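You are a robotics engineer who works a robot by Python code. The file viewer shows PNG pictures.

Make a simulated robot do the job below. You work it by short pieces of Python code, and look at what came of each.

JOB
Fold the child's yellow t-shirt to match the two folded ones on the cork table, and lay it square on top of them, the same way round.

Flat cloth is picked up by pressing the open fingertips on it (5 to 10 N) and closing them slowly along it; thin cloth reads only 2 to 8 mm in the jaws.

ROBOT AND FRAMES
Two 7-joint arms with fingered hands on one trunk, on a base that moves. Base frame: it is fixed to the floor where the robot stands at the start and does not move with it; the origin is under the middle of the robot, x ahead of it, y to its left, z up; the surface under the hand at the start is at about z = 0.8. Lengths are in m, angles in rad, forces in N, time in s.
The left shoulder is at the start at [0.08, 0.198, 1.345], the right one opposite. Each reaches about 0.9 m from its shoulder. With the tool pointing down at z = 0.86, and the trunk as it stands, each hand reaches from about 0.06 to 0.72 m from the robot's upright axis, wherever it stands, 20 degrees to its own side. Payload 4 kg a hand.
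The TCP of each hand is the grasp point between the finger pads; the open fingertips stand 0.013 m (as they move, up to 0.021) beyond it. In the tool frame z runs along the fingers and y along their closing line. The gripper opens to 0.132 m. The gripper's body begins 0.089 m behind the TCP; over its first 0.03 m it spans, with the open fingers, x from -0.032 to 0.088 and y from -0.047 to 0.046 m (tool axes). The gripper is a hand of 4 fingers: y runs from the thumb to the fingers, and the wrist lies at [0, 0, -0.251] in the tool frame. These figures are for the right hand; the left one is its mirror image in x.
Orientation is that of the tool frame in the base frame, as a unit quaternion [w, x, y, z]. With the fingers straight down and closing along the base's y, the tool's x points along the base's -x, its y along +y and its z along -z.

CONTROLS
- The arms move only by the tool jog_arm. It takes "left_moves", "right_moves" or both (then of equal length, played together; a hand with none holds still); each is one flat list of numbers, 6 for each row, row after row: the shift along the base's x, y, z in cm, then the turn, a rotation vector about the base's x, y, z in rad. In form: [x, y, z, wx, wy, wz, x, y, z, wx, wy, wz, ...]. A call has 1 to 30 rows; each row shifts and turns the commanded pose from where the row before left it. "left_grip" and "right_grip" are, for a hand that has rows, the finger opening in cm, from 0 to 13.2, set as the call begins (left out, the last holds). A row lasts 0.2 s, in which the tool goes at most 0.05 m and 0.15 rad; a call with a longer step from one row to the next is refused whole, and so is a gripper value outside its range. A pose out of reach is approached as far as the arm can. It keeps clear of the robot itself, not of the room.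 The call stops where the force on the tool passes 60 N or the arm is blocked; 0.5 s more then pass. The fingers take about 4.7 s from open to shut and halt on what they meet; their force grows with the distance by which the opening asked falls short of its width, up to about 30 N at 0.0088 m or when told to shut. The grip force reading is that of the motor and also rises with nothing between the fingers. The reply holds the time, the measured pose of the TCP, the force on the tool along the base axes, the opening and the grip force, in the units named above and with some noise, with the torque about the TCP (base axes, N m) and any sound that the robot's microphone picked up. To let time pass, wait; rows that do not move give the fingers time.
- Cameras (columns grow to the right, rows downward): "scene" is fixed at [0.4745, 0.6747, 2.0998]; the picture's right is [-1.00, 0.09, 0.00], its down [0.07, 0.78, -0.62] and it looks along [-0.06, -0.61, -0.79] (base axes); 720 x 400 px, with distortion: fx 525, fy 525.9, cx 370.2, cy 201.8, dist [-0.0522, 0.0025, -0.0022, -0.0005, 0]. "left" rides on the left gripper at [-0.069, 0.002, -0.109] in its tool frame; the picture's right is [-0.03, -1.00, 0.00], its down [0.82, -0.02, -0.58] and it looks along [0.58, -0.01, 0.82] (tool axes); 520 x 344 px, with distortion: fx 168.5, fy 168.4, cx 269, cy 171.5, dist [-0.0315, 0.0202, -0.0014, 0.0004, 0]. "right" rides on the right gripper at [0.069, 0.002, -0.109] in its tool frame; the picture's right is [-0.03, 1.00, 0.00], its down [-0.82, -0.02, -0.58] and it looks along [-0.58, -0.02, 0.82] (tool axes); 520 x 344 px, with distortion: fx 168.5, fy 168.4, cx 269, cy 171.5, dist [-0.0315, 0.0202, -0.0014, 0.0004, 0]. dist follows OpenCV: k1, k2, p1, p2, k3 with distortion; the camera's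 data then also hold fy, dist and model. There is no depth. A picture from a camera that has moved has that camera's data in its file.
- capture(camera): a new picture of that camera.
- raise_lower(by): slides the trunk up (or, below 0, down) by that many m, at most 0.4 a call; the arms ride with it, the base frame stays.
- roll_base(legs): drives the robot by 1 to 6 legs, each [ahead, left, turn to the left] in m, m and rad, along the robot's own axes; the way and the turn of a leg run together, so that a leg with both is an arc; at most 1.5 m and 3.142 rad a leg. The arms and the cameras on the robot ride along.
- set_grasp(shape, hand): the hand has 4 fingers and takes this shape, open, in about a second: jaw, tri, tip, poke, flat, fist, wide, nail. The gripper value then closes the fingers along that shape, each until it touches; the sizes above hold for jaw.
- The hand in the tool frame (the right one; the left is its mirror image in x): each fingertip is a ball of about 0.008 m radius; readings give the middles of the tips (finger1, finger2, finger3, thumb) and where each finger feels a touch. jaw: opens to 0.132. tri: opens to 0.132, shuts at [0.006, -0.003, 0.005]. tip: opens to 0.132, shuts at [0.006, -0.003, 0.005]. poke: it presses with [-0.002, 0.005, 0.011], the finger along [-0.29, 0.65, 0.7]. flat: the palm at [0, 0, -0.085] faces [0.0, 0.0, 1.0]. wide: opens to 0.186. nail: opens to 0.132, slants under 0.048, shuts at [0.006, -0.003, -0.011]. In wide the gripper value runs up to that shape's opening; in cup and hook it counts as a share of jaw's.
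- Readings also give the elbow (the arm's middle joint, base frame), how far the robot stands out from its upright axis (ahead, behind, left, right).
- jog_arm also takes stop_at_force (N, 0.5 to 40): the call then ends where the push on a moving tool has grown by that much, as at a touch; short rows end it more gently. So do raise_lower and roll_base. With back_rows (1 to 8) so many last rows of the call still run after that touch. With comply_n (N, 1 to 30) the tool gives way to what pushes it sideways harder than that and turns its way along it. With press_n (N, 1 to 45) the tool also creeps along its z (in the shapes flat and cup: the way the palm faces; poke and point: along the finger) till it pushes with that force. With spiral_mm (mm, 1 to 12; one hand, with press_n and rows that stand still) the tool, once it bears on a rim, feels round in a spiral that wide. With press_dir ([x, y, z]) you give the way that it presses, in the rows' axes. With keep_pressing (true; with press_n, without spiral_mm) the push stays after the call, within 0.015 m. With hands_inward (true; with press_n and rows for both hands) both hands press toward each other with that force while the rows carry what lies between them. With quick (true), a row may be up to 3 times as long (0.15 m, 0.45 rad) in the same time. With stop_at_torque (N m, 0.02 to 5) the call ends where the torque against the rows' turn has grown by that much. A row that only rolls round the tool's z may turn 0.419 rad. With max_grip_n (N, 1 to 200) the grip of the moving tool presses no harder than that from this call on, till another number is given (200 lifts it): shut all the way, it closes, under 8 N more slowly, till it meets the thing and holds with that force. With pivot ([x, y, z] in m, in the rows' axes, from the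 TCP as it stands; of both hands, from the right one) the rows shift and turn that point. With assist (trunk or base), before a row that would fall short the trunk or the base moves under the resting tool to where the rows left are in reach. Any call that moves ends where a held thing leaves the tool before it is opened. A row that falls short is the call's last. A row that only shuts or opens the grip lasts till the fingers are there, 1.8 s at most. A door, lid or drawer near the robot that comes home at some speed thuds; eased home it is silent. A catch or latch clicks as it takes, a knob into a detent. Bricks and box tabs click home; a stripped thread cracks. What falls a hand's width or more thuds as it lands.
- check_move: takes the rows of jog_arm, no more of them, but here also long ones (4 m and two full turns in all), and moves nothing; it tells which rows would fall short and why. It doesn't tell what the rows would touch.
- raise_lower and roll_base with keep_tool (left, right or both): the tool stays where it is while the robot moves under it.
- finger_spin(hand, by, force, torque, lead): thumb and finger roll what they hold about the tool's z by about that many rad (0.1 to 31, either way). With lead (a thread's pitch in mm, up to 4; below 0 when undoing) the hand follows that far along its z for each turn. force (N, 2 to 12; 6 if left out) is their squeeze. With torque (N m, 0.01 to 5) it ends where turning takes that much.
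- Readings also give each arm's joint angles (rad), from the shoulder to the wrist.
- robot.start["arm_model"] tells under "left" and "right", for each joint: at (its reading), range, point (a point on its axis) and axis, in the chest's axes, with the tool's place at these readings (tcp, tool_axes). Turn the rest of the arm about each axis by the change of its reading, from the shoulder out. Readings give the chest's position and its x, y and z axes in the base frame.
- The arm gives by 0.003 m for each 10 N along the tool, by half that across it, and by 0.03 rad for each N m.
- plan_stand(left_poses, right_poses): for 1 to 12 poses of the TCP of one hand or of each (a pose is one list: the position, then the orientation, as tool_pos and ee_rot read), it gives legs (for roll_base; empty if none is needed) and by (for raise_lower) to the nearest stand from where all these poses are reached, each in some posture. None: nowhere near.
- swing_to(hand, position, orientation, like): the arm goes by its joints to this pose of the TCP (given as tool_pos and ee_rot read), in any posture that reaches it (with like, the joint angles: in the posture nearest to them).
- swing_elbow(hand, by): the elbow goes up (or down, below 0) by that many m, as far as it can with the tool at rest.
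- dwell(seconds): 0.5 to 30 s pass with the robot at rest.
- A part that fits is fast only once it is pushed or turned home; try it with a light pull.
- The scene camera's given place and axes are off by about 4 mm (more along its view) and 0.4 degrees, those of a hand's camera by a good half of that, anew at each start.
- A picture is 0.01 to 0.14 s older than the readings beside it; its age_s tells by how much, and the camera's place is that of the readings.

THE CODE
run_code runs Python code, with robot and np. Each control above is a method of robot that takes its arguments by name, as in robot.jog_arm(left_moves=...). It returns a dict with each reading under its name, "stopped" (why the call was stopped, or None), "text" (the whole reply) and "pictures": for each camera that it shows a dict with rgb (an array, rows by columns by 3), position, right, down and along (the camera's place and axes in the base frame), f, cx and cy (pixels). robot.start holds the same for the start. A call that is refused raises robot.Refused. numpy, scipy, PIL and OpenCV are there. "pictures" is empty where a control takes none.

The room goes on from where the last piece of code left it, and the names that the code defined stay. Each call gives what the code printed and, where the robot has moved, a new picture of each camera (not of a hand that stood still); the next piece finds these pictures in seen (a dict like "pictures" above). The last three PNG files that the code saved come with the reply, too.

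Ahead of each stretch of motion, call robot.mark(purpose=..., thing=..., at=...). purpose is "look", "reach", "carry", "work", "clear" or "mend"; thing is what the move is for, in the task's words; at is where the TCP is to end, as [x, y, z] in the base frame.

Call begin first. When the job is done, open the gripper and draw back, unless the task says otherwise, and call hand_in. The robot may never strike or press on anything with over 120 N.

Request:
begin()

```text
The code runs in /workdir/runs/start0.
t: 0.0
left_tool_pos: [0.3894, 0.0012, 1.0202]
left_ee_rot: [0.002, 0.002, 1.0, -0.002]
left_contact_force: [0.0, 0.0, 0.0]
left_ft_torque: [0.0, 0.0, 0.0]
left_width: 0.132
left_gripper_force: 0.0
left_shape: jaw
left_fingertips: [[-0.0176, 0.0734, 0.0047], [0.0181, 0.0735, 0.005], [0.0184, -0.0744, 0.0053], [-0.0184, -0.0738, 0.0053]]
left_joint angles: [-0.565, -0.555, 1.662, 0.96, 1.85, 2.859, -2.302]
left_elbow: [0.146, 0.156, 1.159]
right_tool_pos: [0.367, -0.3529, 0.9985]
right_ee_rot: [-0.001, 0.0, 1.0, 0.001]
right_contact_force: [0.0, 0.0, 0.0]
right_ft_torque: [0.0, 0.0, 0.0]
right_width: 0.132
right_gripper_force: 0.1
right_shape: jaw
right_fingertips: [[0.0184, 0.0738, 0.0048], [-0.0179, 0.0738, 0.0044], [-0.0178, -0.0742, 0.0055], [0.0176, -0.0737, 0.0057]]
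right_joint angles: [0.496, -0.737, 1.604, 1.192, 1.847, 2.861, -0.22]
right_elbow: [0.114, -0.216, 1.139]
trunk travel left (down, up): [-0.754, 0.086]
robot x, y, heading: [0.0025, -0.0005, 0.0]
stands out: [0.48, 0.28, 0.32, 0.44]
chest position: [0.0017, -0.0009, 1.3444]
chest axes: [[1.0, 0.0, -0.0012], [0.0, 1.0, 0.0007], [0.0012, -0.0007, 1.0]]
at 0 s; pictures: scene, right, left
```

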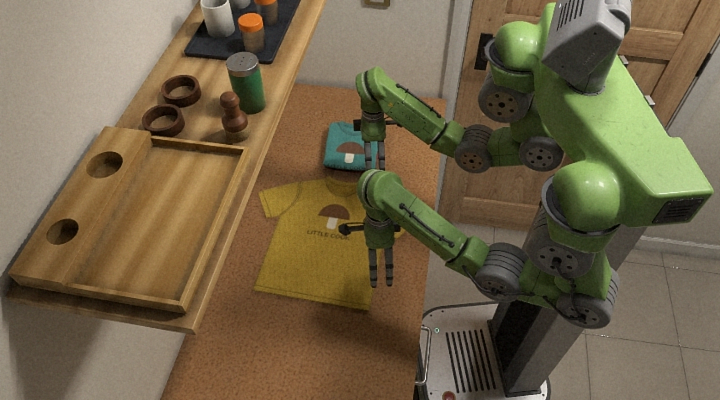

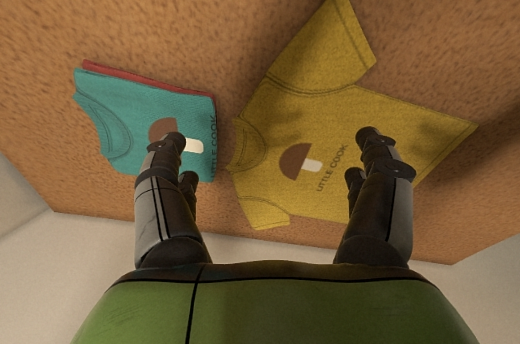

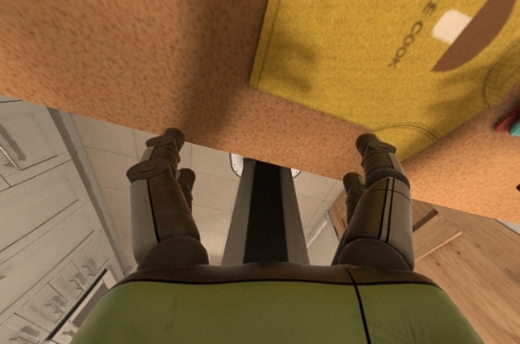

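```python
import cv2, json
from PIL import Image
S=robot.start
print(S.keys())
for k,p in S['pictures'].items():
    print(k,{a:(b if a!='rgb' else b.shape) for a,b in p.items()})
print(json.dumps(S['arm_model'],default=str))
def save(name,img,s=1,box=None):
    if box: img=img[box[1]:box[3],box[0]:box[2]]
    img=cv2.resize(np.ascontiguousarray(img),None,fx=s,fy=s,interpolation=cv2.INTER_CUBIC)
    Image.fromarray(img).save(name)
P0=S['pictures']
save('a.png',P0['scene']['rgb'],4,(220,80,460,330))
save('b.png',P0['right']['rgb'],3)
save('c.png',P0['left']['rgb'],3)
```

```text
dict_keys(['stopped', 'text', 't', 'left_tool_pos', 'left_ee_rot', 'left_contact_force', 'left_ft_torque', 'left_width', 'left_gripper_force', 'left_shape', 'left_fingertips', 'left_joint angles', 'left_elbow', 'right_tool_pos', 'right_ee_rot', 'right_contact_force', 'right_ft_torque', 'right_width', 'right_gripper_force', 'right_shape', 'right_fingertips', 'right_joint angles', 'right_elbow', 'trunk travel left (down, up)', 'robot x, y, heading', 'stands out', 'chest position', 'chest axes', 'pictures', 'arm_model'])
scene {'position': array([0.4745, 0.6747, 2.0998]), 'right': array([-0.9958,  0.0917,  0.    ]), 'down': array([ 0.0723,  0.7849, -0.6154]), 'along': array([-0.0564, -0.6128, -0.7883]), 'f': 525.0, 'cx': 370.2, 'cy': 201.8, 'fy': 525.9, 'dist': array([-0.0522,  0.0025, -0.0022, -0.0005,  0.    ]), 'model': 'radial', 'age_s': 0.049, 'rgb': (400, 720, 3)}
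right {'position': array([ 0.2983, -0.3519,  1.1085]), 'right': array([0.0263, 0.9997, 0.001 ]), 'down': array([ 0.8171, -0.022 ,  0.5761]), 'along': array([ 0.576 , -0.0144, -0.8174]), 'f': 168.5, 'cx': 269.0, 'cy': 171.5, 'fy': 168.4, 'dist': array([-0.0315,  0.0202, -0.0014,  0.0004,  0.    ]), 'model': 'radial', 'age_s': 0.036, 'rgb': (344, 520, 3)}
left {'position': array([0.4583, 0.0025, 1.1295]), 'right': array([ 0.0209, -0.9998,  0.0037]), 'down': array([-0.8178, -0.015 ,  0.5754]), 'along': array([-0.5752, -0.0151, -0.8179]), 'f': 168.5, 'cx': 269.0, 'cy': 171.5, 'fy': 168.4, 'dist': array([-0.0315,  0.0202, -0.0014,  0.0004,  0.    ]), 'model': 'radial', 'age_s': 0.021, 'rgb': (344, 520, 3)}
{"left": {"at": [-0.56496, -0.55467, 1.66086, 0.96011, 1.84918, 2.85885, -2.30261], "range": [[-1.8675, 1.8675], [-1.15192, 2.16421], [-0.45379, 1.65806], [0.03491, 2.56563], [-2.86234, 2.86234], [-2.86234, 2.86234], [-3.00197, 3.00197]], "point": [[0.0782, 0.1985, 0.1001], [0.0783, 0.1984, 0.0001], [0.0038, 0.2457, -0.1428], [0.1443, 0.1567, -0.1856], [0.2313, 0.1015, -0.1707], [0.3854, 0.0038, -0.0718], [0.3858, 0.0035, -0.1418]], "axis": [[-0.0012, 0.0007, 1.0], [-0.5354, -0.8446, -0.0001], [-0.5354, -0.8446, -0.0001], [-0.5354, -0.8446, -0.0001], [-0.7425, 0.4707, -0.4766], [-0.5792, 0.6488, 0.4935], [-0.006, 0.0049, 1.0]], "slides": [false, false, false, false, false, false, false], "tcp": [0.3869, 0.0026, -0.3232], "tool_axes": [[-1.0, 0.0038, -0.006], [0.0038, 1.0, -0.0049], [0.006, -0.0049, -1.0]]}, "right": {"at": [0.49637, -0.73583, 1.60431, 1.19154, 1.84691, 2.86042, -0.21991], "range": [[-1.8675, 1.8675], [-1.15192, 2.16421], [-0.45379, 1.65806], [0.03491, 2.56563], [-2.86234, 2.86234], [-2.86234, 2.86234], [-3.00197, 3.00197]], "point": [[0.0782, -0.1965, 0.1004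], [0.0783, -0.1966, 0.0004], [-0.0206, -0.143, -0.1243], [0.1127, -0.2152, -0.2051], [0.2033, -0.2643, -0.1908], [0.3642, -0.3515, -0.0931], [0.3643, -0.3515, -0.1631]], "axis": [[0.0012, -0.0007, -1.0], [-0.4763, -0.8793, 0.0], [-0.4763, -0.8793, 0.0], [-0.4763, -0.8793, 0.0], [0.7756, -0.4201, 0.4712], [0.8455, -0.1895, -0.4992], [0.0011, -0.0004, -1.0]], "slides": [false, false, false, false, false, false, false], "tcp": [0.3645, -0.3516, -0.3444], "tool_axes": [[-1.0, 0.0005, -0.0011], [0.0005, 1.0, -0.0004], [0.0011, -0.0004, -1.0]]}}
at 0 s; pictures: a.png, b.png, c.png
```

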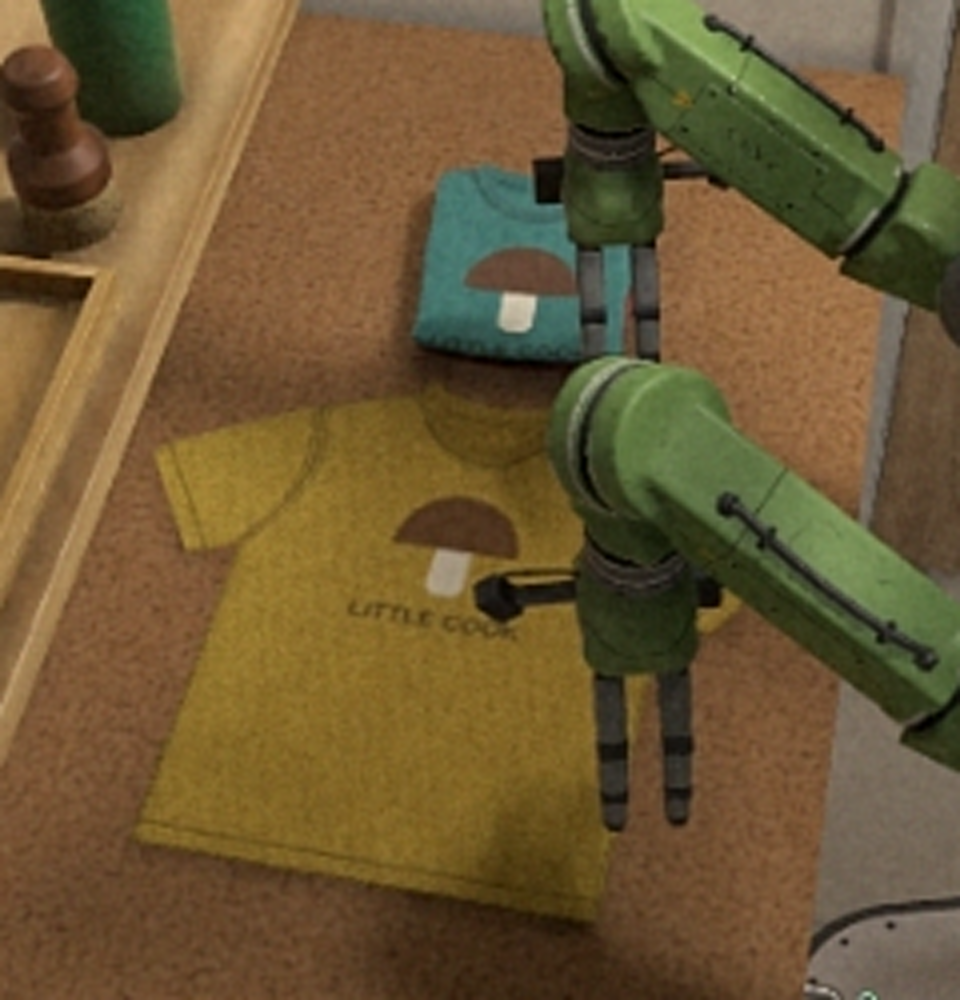

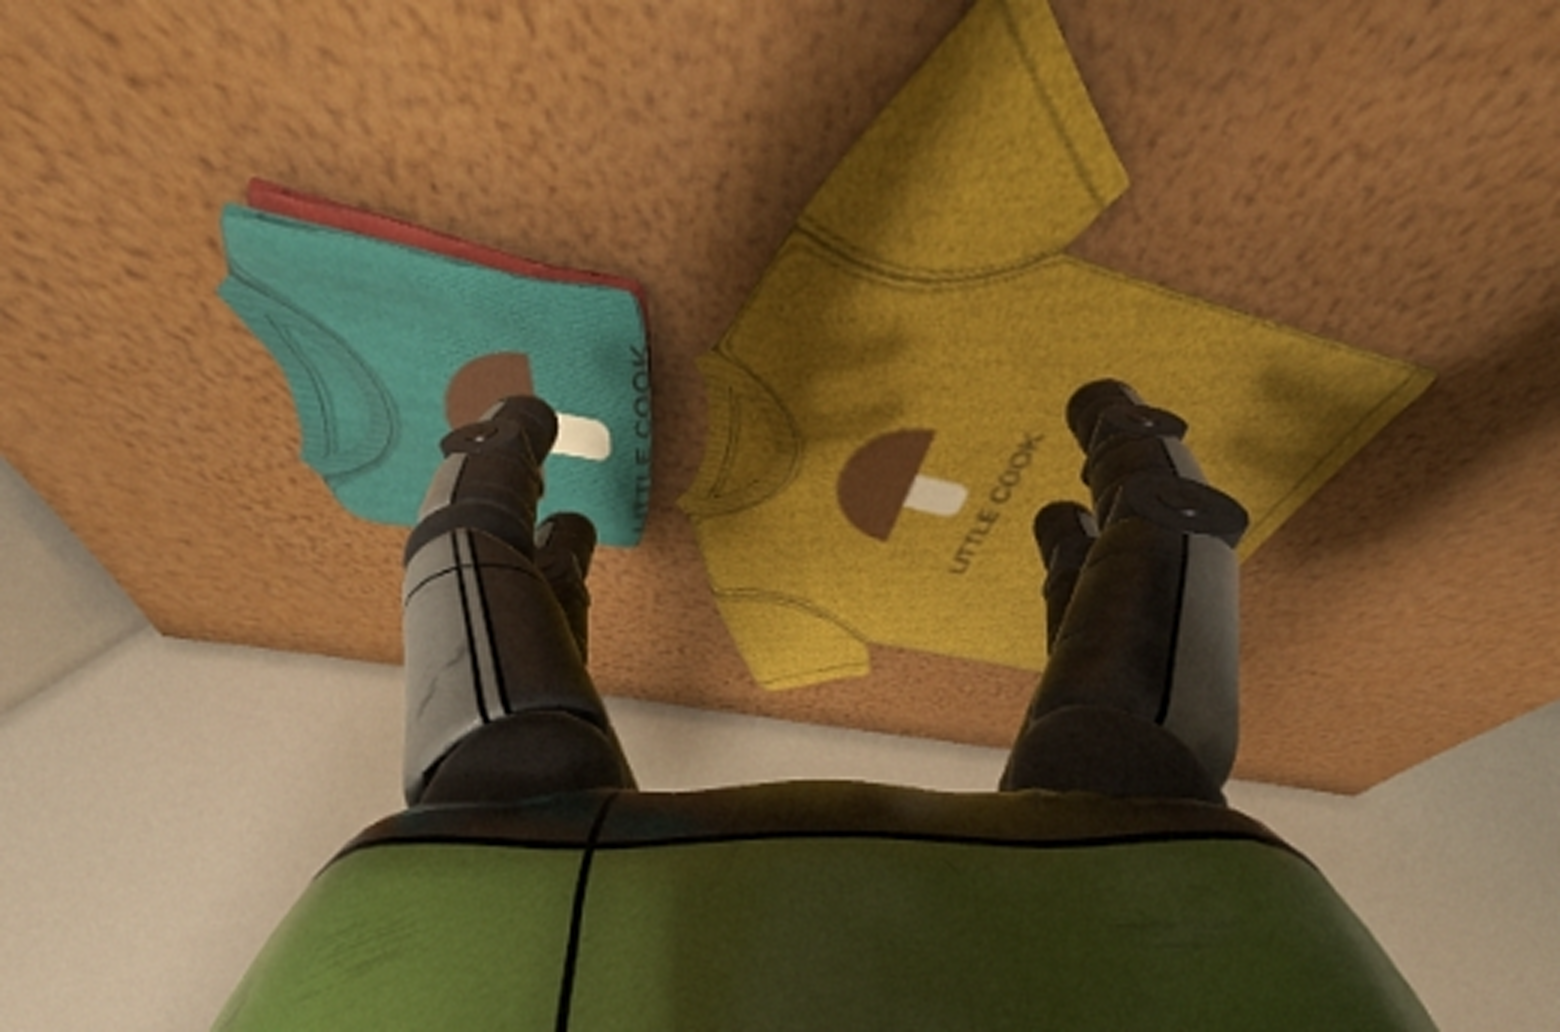

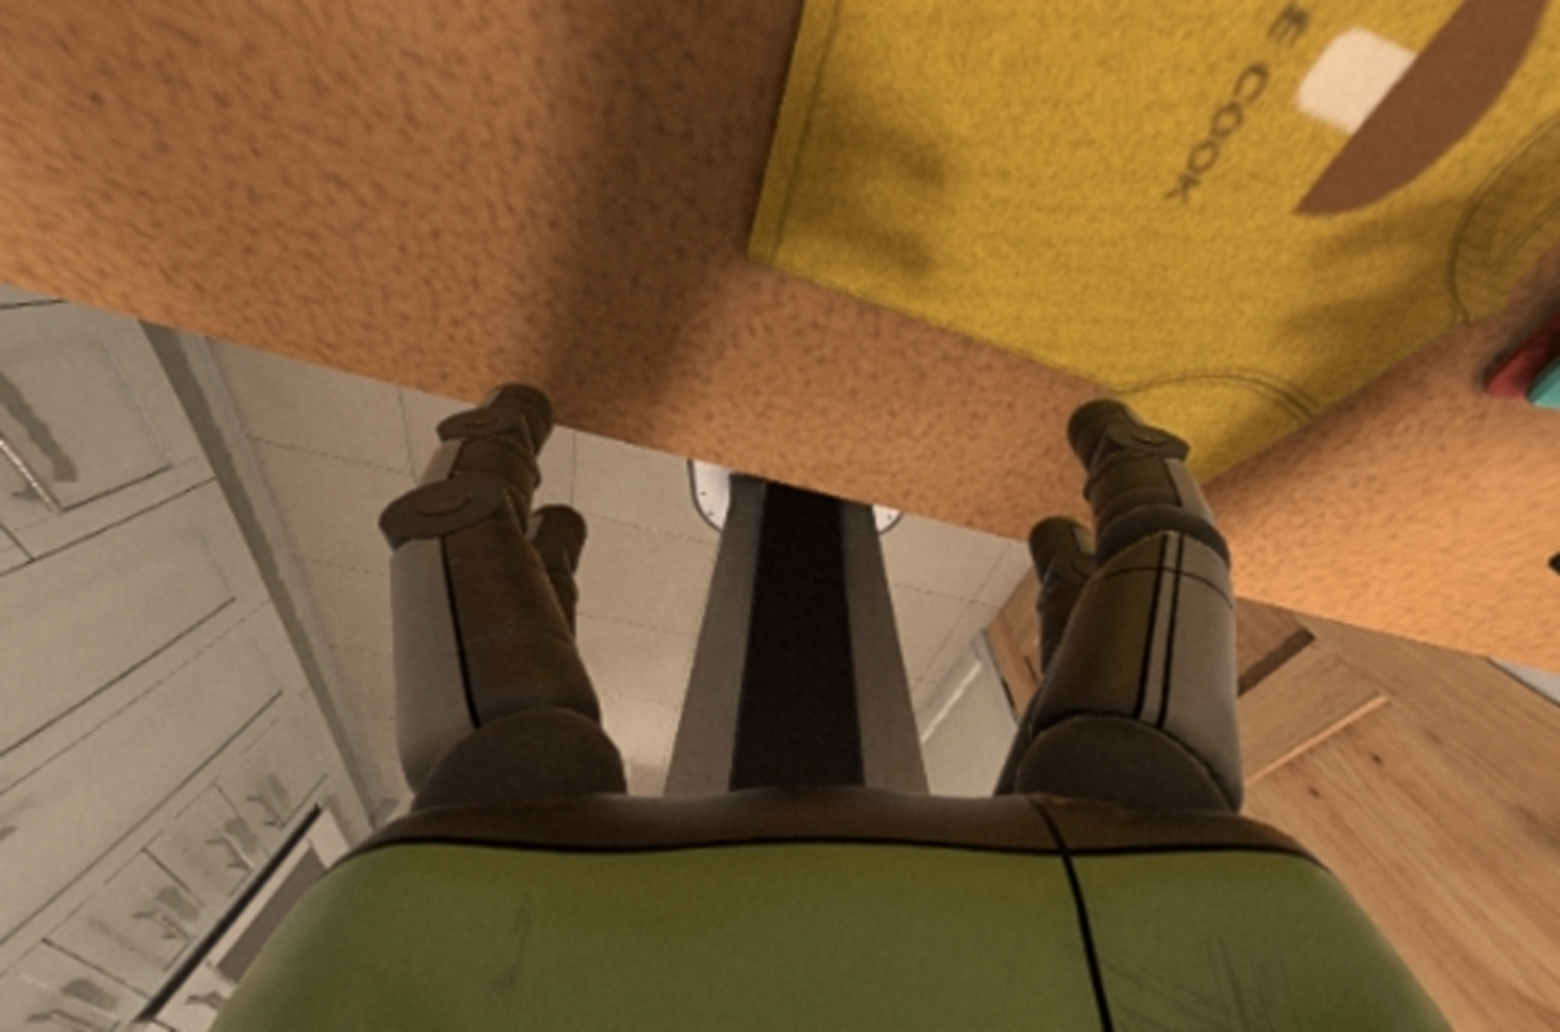

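```python
def KD(p):
    return np.array([[p['f'],0,p['cx']],[0,p['fy'],p['cy']],[0,0,1.]]),np.array(p['dist'],float)
def Rm(p): return np.array([p['right'],p['down'],p['along']],float)
def proj(p,X):
    X=np.atleast_2d(np.array(X,float)); c=(X-p['position'])@Rm(p).T
    K,D=KD(p)
    x=c[:,0]/c[:,2];y=c[:,1]/c[:,2];r2=x*x+y*y
    k1,k2,p1,p2,k3=D
    f=1+k1*r2+k2*r2*r2+k3*r2**3
    xd=x*f+2*p1*x*y+p2*(r2+2*x*x); yd=y*f+p1*(r2+2*y*y)+2*p2*x*y
    uv=np.c_[K[0,0]*xd+K[0,2],K[1,1]*yd+K[1,2]]
    uv[c[:,2]<0.01]=-1e4
    return uv
def ray(p,u,v):
    K,D=KD(p)
    n=cv2.undistortPointsIter(np.array([[[u,v]]],float),K,D,None,None,(cv2.TERM_CRITERIA_COUNT|cv2.TERM_CRITERIA_EPS,100,1e-9))[0,0]
    d=np.array([n[0],n[1],1])@Rm(p); return d/np.linalg.norm(d)
def onz(p,u,v,z=0.8):
    d=ray(p,u,v); o=np.array(p['position']); return o+d*(z-o[2])/d[2]
def tri(obs):
    A=np.zeros((3,3));b=np.zeros(3)
    for p,u,v in obs:
        d=ray(p,u,v);M=np.eye(3)-np.outer(d,d);A+=M;b+=M@p['position']
    X=np.linalg.solve(A,b)
    return X,[np.round(proj(p,X)[0]-[u,v],1) for p,u,v in obs]
# top view: up = +x, left = +y
def ortho(p,z=0.8,xr=(0.2,0.9),yr=(-0.7,0.15),res=0.0007,grid=True,name=None,pts=None):
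    xs=np.arange(xr[1],xr[0],-res);ys=np.arange(yr[1],yr[0],-res)
    Xg,Yg=np.meshgrid(xs,ys,indexing='ij')
    uv=proj(p,np.c_[Xg.ravel(),Yg.ravel(),np.full(Xg.size,z)]).astype(np.float32)
    im=cv2.remap(np.ascontiguousarray(p['rgb']),uv[:,0].reshape(Xg.shape),uv[:,1].reshape(Xg.shape),cv2.INTER_CUBIC)
    if grid:
        ov=im.copy()
        for x in np.arange(np.ceil(xr[0]/.05)*.05,xr[1],.05):
            r=int(round((xr[1]-x)/res));cv2.line(ov,(0,r),(im.shape[1],r),(255,255,255),1);cv2.putText(im,'%.2f'%x,(2,r-2),0,.45,(255,255,255),1);cv2.putText(ov,'%.2f'%x,(2,r-2),0,.45,(255,255,255),1)
        for y in np.arange(np.ceil(yr[0]/.05)*.05,yr[1],.05):
            c=int(round((yr[1]-y)/res));cv2.line(ov,(c,0),(c,im.shape[0]),(255,255,255),1);cv2.putText(im,'%.2f'%y,(c+2,12),0,.45,(255,255,255),1);cv2.putText(ov,'%.2f'%y,(c+2,12),0,.45,(255,255,255),1)
        im=cv2.addWeighted(im,.7,ov,.3,0)
    if pts is not None:
        for q in pts: cv2.circle(im,(int(round((yr[1]-q[1])/res)),int(round((xr[1]-q[0])/res))),4,(255,0,255),1)
    if name: Image.fromarray(im).save(name)
    return im
for k,n in zip(['scene','right','left'],'abc'): ortho(P0[k],name=n+'.png')
sc=lambda u,v:(P0['scene'],220+(u+.5)/4-.5,80+(v+.5)/4-.5)
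rr=lambda u,v:(P0['right'],(u+.5)/3-.5,(v+.5)/3-.5)
ll=lambda u,v:(P0['left'],(u+.5)/3-.5,(v+.5)/3-.5)
print('hem near',tri([sc(596,920),rr(1440,375),ll(748,255)]))
print('mush corner near',tri([sc(518,558),rr(935,429),ll(1293,213)]))
print('mush corner far',tri([sc(392,541),rr(886,542)]))
print('far sleeve top',tri([sc(156,450),rr(765,690)]))
print('far sleeve bot',tri([sc(186,551),rr(870,673)]))
print('teal stem',tri([sc(515,333),rr(610,440)]))
print('teal far corner',tri([sc(414,338),rr(640,547)]))
print('teal collar',tri([sc(478,167),rr(301,460)]))
```

```text
hem near (array([0.41728044, 0.03486202, 0.8042958 ]), [array([ 0.9, -0.2]), array([ 1. , -0.5]), array([ 0.1, -2.4])])
mush corner near (array([ 0.44599411, -0.27143255,  0.80311693]), [array([2. , 0.1]), array([0. , 0.1]), array([ 2.9, -4.3])])
mush corner far (array([ 0.54590777, -0.2984124 ,  0.79889006]), [array([0.6, 0.5]), array([-0.6,  0.9])])
far sleeve top (array([ 0.73236478, -0.40735036,  0.79740322]), [array([0.2, 0.5]), array([-0.4,  0.4])])
far sleeve bot (array([ 0.70502619, -0.30328376,  0.79966092]), [array([0.3, 0.4]), array([-0.3,  0.4])])
teal stem (array([ 0.43848304, -0.48014589,  0.82592057]), [array([0.4, 0.5]), array([-0.7,  0.8])])
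teal far corner (array([ 0.52090795, -0.478559  ,  0.82961754]), [array([0.3, 0.6]), array([-0.7,  0.7])])
teal collar (array([ 0.45845563, -0.70847689,  0.80083787]), [array([ 0. , -0.3]), array([ 0.7, -0.1])])
at 0 s; pictures: a.png, b.png, c.png
```

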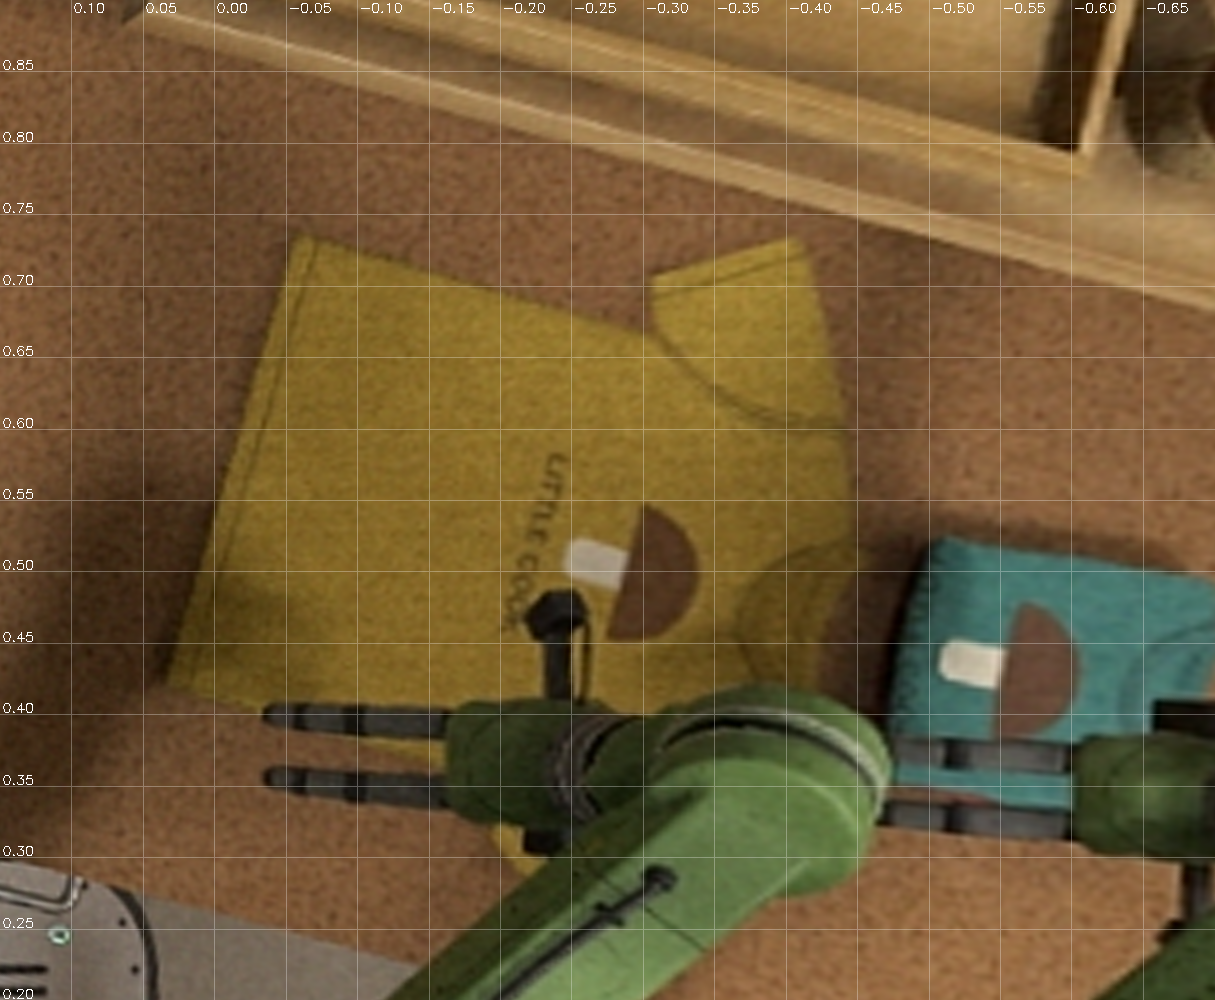

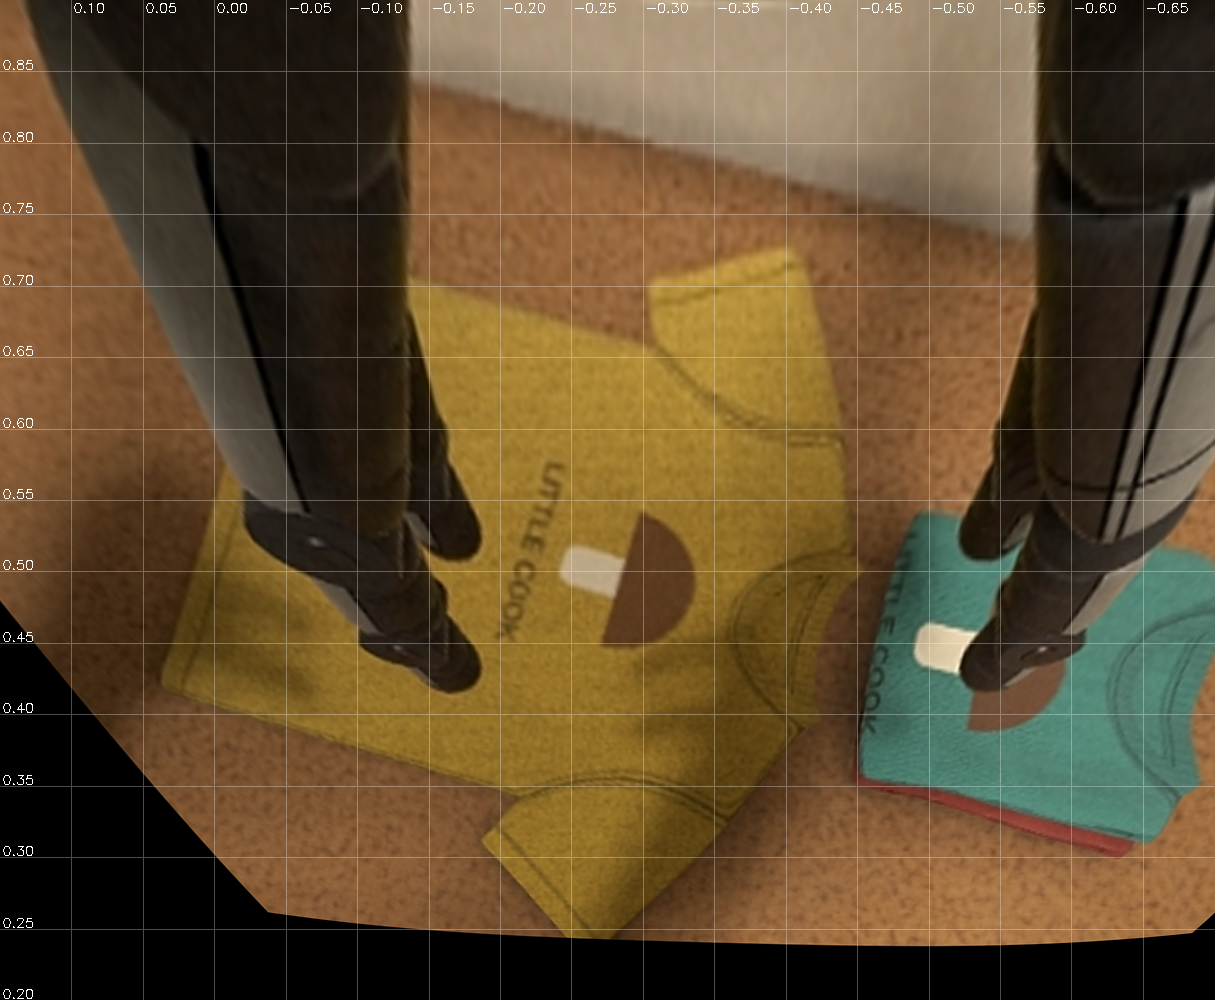

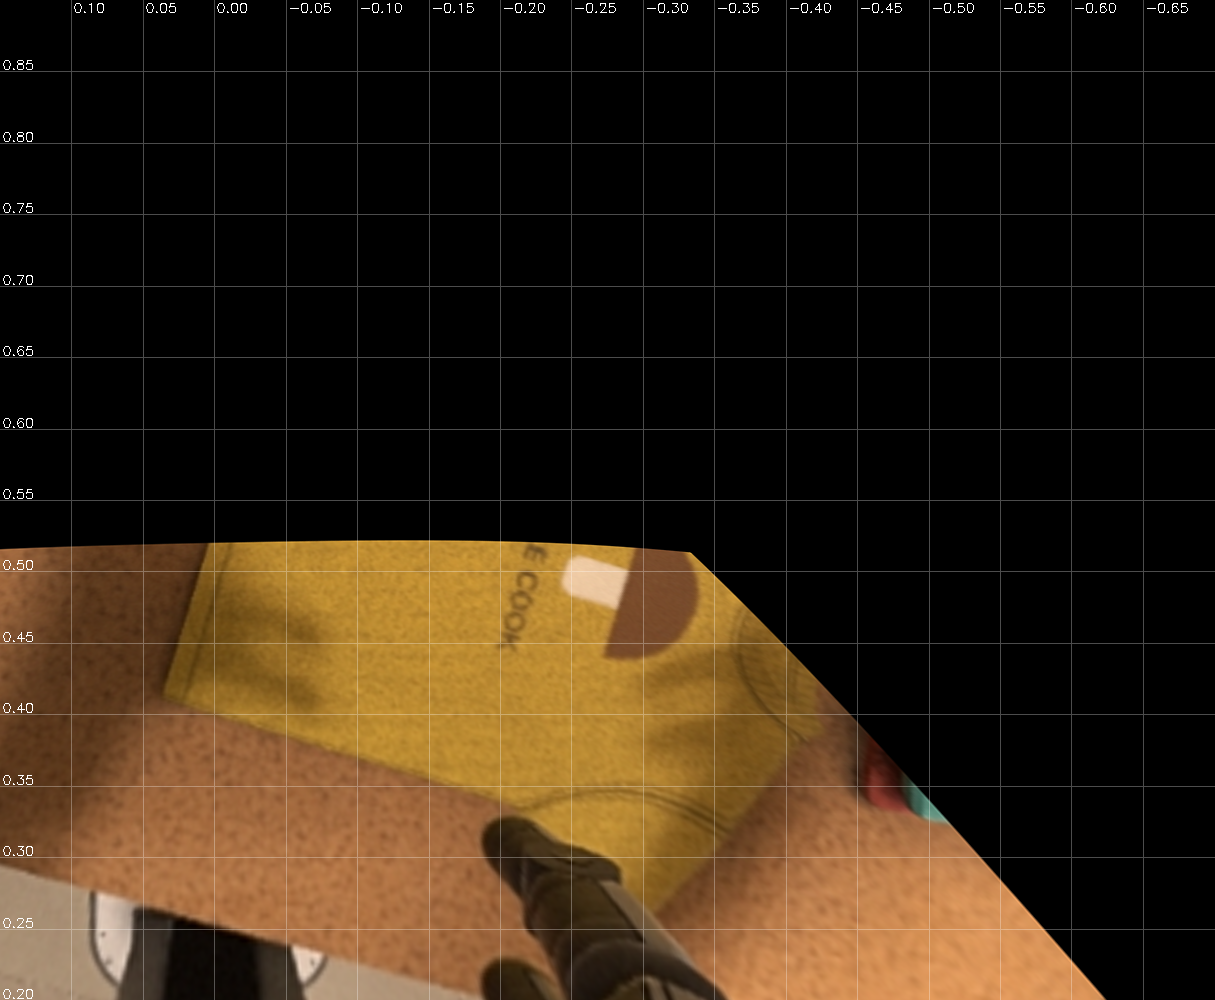

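```python
import time
def cap(cam,n=1):
    ims=[]
    for i in range(n):
        r=robot.capture(camera=cam); p=r['pictures'][cam]; ims.append(p['rgb'].astype(float))
    p=dict(p); p['rgb']=np.clip(np.mean(ims,0),0,255).astype(np.uint8); return p
t0=time.time()
A={k:cap(k,4) for k in ['scene','right','left']}
print(time.time()-t0)
save('a.png',A['right']['rgb'],8,(60,45,240,200))
save('b.png',A['scene']['rgb'],2.2)
ortho(A['right'],z=0.828,xr=(0.27,0.57),yr=(-0.72,-0.40),res=0.0003,name='c.png')
for n,(u,v) in dict(backR=(162,635),backL=(1355,797),backM=(600,697),backM2=(1010,748),endR=(0,458),endL=(1559,703)).items():
    print(n,onz(*rr(u,v)).round(3))
for n,(u,v) in dict(frontR=(446,99),frontM=(428,270),frontL=(414,399),backL=(163,399),backL2=(188,335),endR=(297,84)).items():
    print(n,onz(A['scene'],u,v).round(3))
for n,(u,v) in dict(f1=(0,288),f2=(730,472),f3=(1490,660)).items():
    print(n,onz(*ll(u,v)).round(3))
```

```text
7.734134197235107
backR [ 0.632 -0.938  0.8  ]
backL [0.963 0.31  0.8  ]
backM [ 0.735 -0.574  0.8  ]
backM2 [ 0.842 -0.139  0.8  ]
endR [ 0.456 -0.896  0.8  ]
endL [0.762 0.37  0.8  ]
frontR [ 0.057 -0.791  0.8  ]
frontM [ 0.24  -0.075  0.8  ]
frontL [0.331 0.283 0.8  ]
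backL [0.946 0.231 0.8  ]
backL2 [0.902 0.065 0.8  ]
endR [ 0.608 -0.928  0.8  ]
f1 [0.379 0.47  0.8  ]
f2 [0.265 0.056 0.8  ]
f3 [ 0.062 -0.684  0.8  ]
at 0 s; pictures: a.png, b.png, c.png
```

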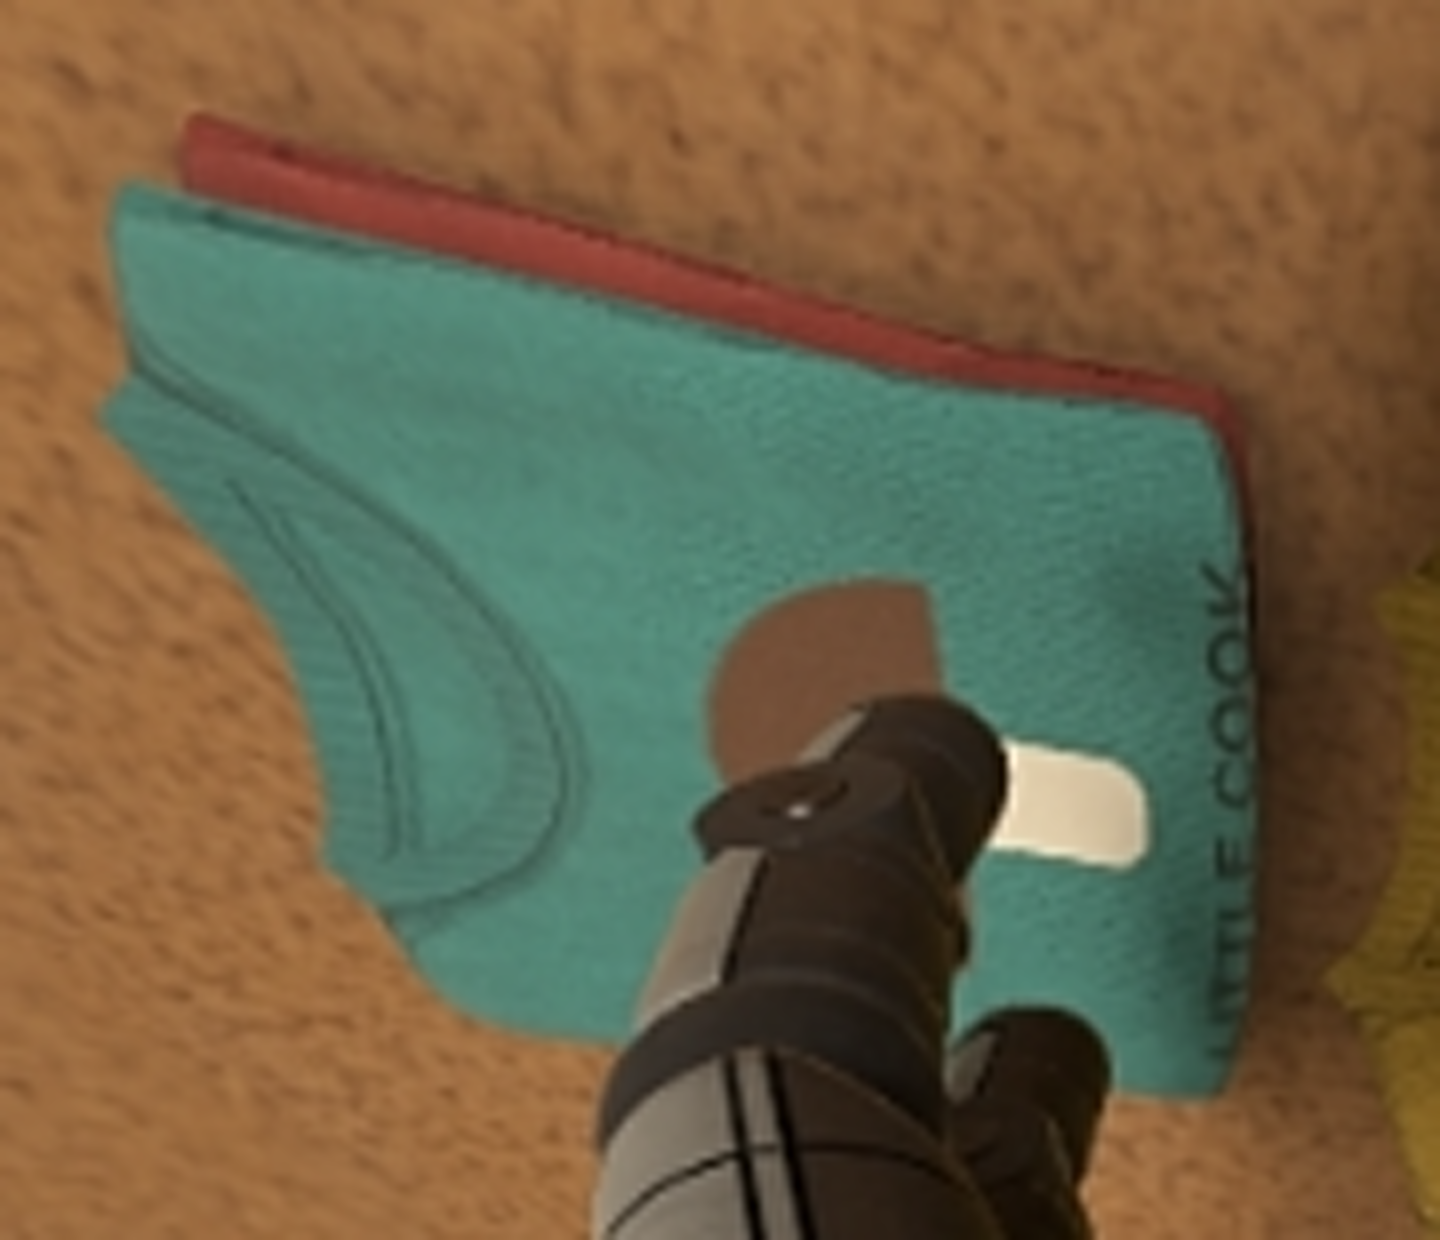

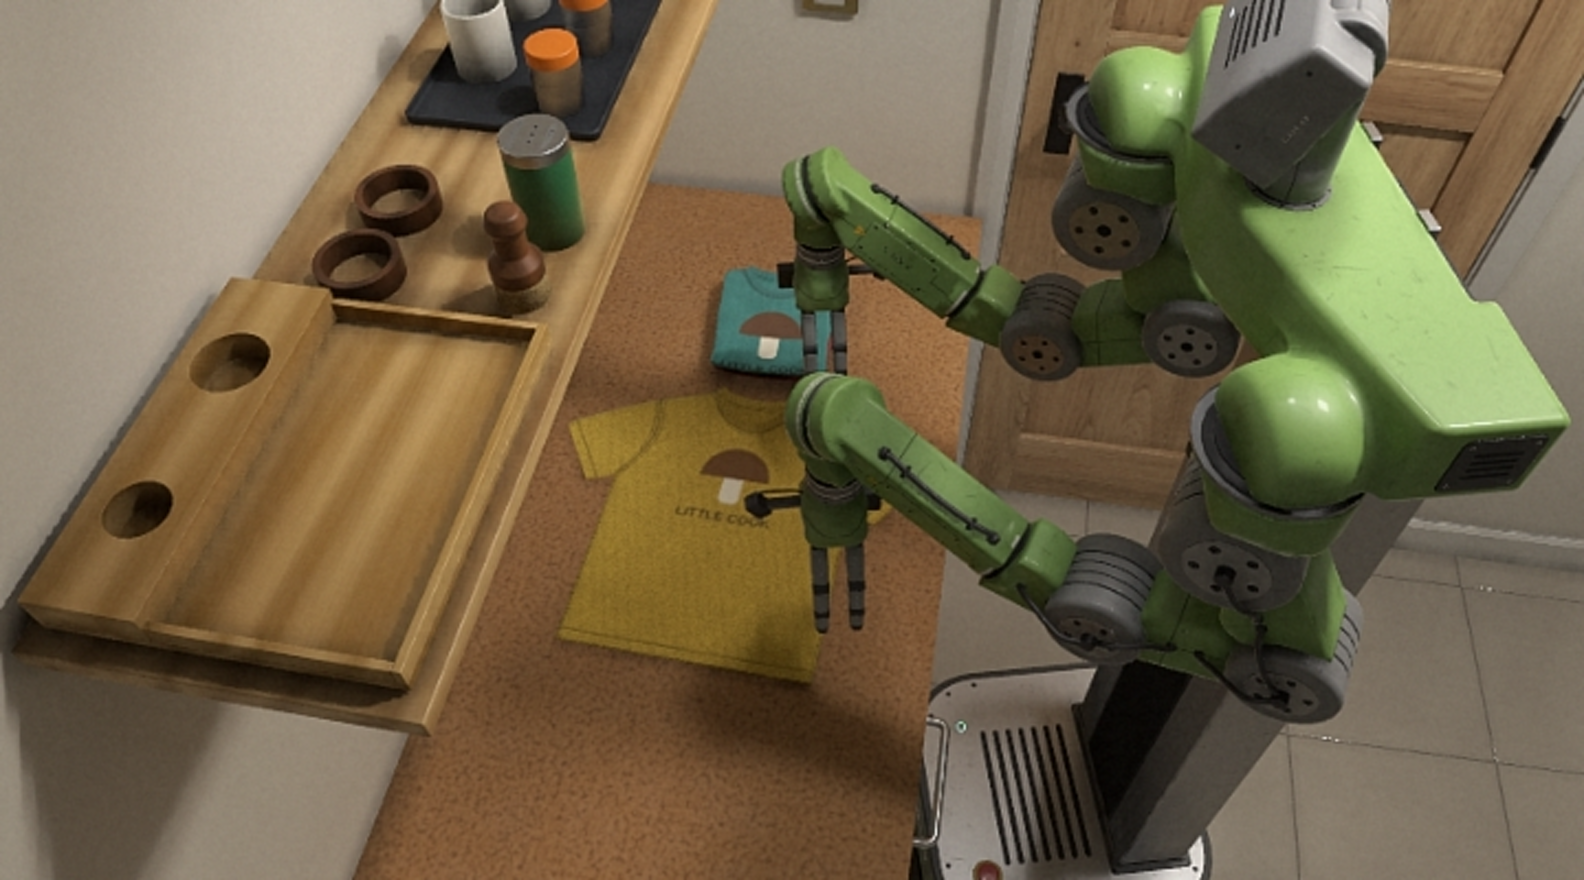

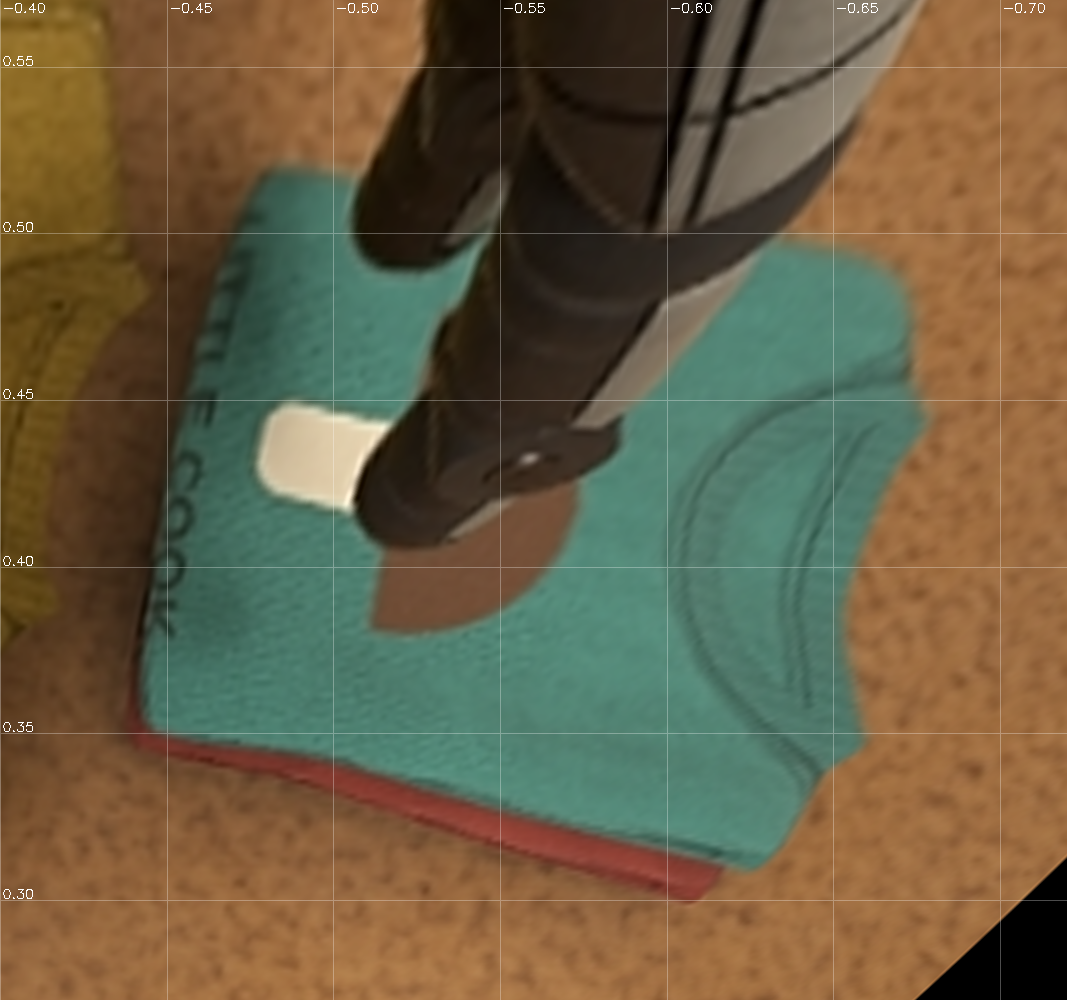

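```python
from scipy.spatial.transform import Rotation as Ro
def frame(ang,o=(0,0)):
    a=np.radians(ang); return np.array([o[0],o[1],0.]),np.array([np.cos(a),np.sin(a),0]),np.array([-np.sin(a),np.cos(a),0])
TA=-14.7
_,EV,EW=frame(TA); EZ=np.array([0,0,1.])
def T(v,w,z): return v*EV+w*EW+z*EZ
def toT(p): p=np.array(p); return np.array([p@EV,p@EW,p[2]])
def orthoF(p,F,z=0.8,xr=(0.2,0.9),yr=(-0.7,0.55),res=0.001,name=None,pts=None,step=.05,gain=1.0):
    o,ex,ey=F
    xs=np.arange(xr[1],xr[0],-res);ys=np.arange(yr[1],yr[0],-res)
    Xg,Yg=np.meshgrid(xs,ys,indexing='ij')
    W=o+Xg.reshape(-1,1)*ex+Yg.reshape(-1,1)*ey+z*EZ
    uv=proj(p,W).astype(np.float32)
    im=cv2.remap(np.ascontiguousarray(p['rgb']),uv[:,0].reshape(Xg.shape),uv[:,1].reshape(Xg.shape),cv2.INTER_CUBIC)
    im=np.clip(im*float(gain),0,255).astype(np.uint8)
    if step:
        ov=im.copy()
        for x in np.arange(np.ceil(xr[0]/step)*step,xr[1],step):
            r=int(round((xr[1]-x)/res));cv2.line(ov,(0,r),(im.shape[1],r),(255,255,255),1)
            for I in (im,ov): cv2.putText(I,'%.2f'%x,(2,r-2),0,.42,(255,255,255),1)
        for y in np.arange(np.ceil(yr[0]/step)*step,yr[1],step):
            c=int(round((yr[1]-y)/res));cv2.line(ov,(c,0),(c,im.shape[0]),(255,255,255),1)
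            for I in (im,ov): cv2.putText(I,'%.2f'%y,(c+2,12),0,.42,(255,255,255),1)
        im=cv2.addWeighted(im,.75,ov,.25,0)
    if pts is not None:
        for q in pts: cv2.circle(im,(int(round((yr[1]-q[1])/res)),int(round((xr[1]-q[0])/res))),4,(255,0,255),1)
    if name: Image.fromarray(im).save(name)
    return im
FT=frame(TA); FS=frame(-16.3,(0.448,-0.438))
orthoF(A['right'],FS,0.802,(-0.3,0.3),(-0.05,0.5),0.0005,'a.png',gain=1.3)
orthoF(A['scene'],FS,0.802,(-0.3,0.3),(-0.05,0.5),0.0005,'b.png',gain=1.3)
def q2R(q): return Ro.from_quat([q[1],q[2],q[3],q[0]])
def R2q(R): q=R.as_quat(); return [q[3],q[0],q[1],q[2]]
R0=Ro.from_matrix(np.array([[-1,0,0],[0,1,0],[0,0,-1.]]))
def ori(yaw,tilt=None):
    R=Ro.from_euler('z',yaw,degrees=True)*R0
    return R if tilt is None else Ro.from_rotvec(tilt)*R
last=S
def pose(h,r=None):
    r=r or last; return np.array(r[h+'_tool_pos']),q2R(r[h+'_ee_rot'])
def rows_between(ps):
    out=[]
    for (p0,r0),(p1,r1) in zip(ps[:-1],ps[1:]):
        out+=list((p1-p0)*100)+list((r1*r0.inv()).as_rotvec())
    return [float(x) for x in out]
def chk(L=None,R=None):
    kw={}
    if L: kw['left_moves']=rows_between([pose('left')]+L)
    if R: kw['right_moves']=rows_between([pose('right')]+R)
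    try: print(robot.check_move(**kw)['text'])
    except robot.Refused as e: print('REF',e)
a=np.array
def path(sg): return [(a([.464,sg*.18,.87]),ori(90)),(a([.464,sg*.18,.815]),ori(90)),(a([.40,sg*.18,1.0]),ori(90)),(a([.30,sg*.18,1.17]),ori(90)),(a([.45,sg*.18,1.0]),ori(90)),(a([.64,sg*.18,.83]),ori(90,[0,0.4,0]))]
chk(path(1),path(-1))
```

```text
left hand would fall short: row 4, 5, 6 (row 4: joint 3, 6 at its end (1 is at the shoulder); short by 0.19 m and 0.0 rad; no clear posture reaches the last pose from here; it does with the base 0.1 m ahead and 0.0 to the left and the trunk moved by -0.15; it does with the tool turned by [0.0, -0.524, 0.0] rad about the base axes; with assist the robot looks for a place from which the rows are in reach)
right hand would fall short: row 4, 5, 6 (row 4: joint 3, 6 at its end (1 is at the shoulder); short by 0.19 m and 0.0 rad; no clear posture reaches the last pose from here; it does with the base 0.1 m ahead and 0.0 to the left and the trunk moved by -0.15; it does with the tool turned by [0.0, -0.524, 0.0] rad about the base axes; with assist the robot looks for a place from which the rows are in reach)
left fingertips at the last pose, as now bent (base frame): [[0.569, 0.199, 0.855], [0.569, 0.163, 0.855], [0.705, 0.163, 0.797], [0.705, 0.199, 0.797]]
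right fingertips at the last pose, as now bent (base frame): [[0.569, -0.197, 0.855], [0.569, -0.161, 0.855], [0.705, -0.161, 0.797], [0.705, -0.197, 0.797]]
at 0 s; pictures: scene, a.png, b.png
```

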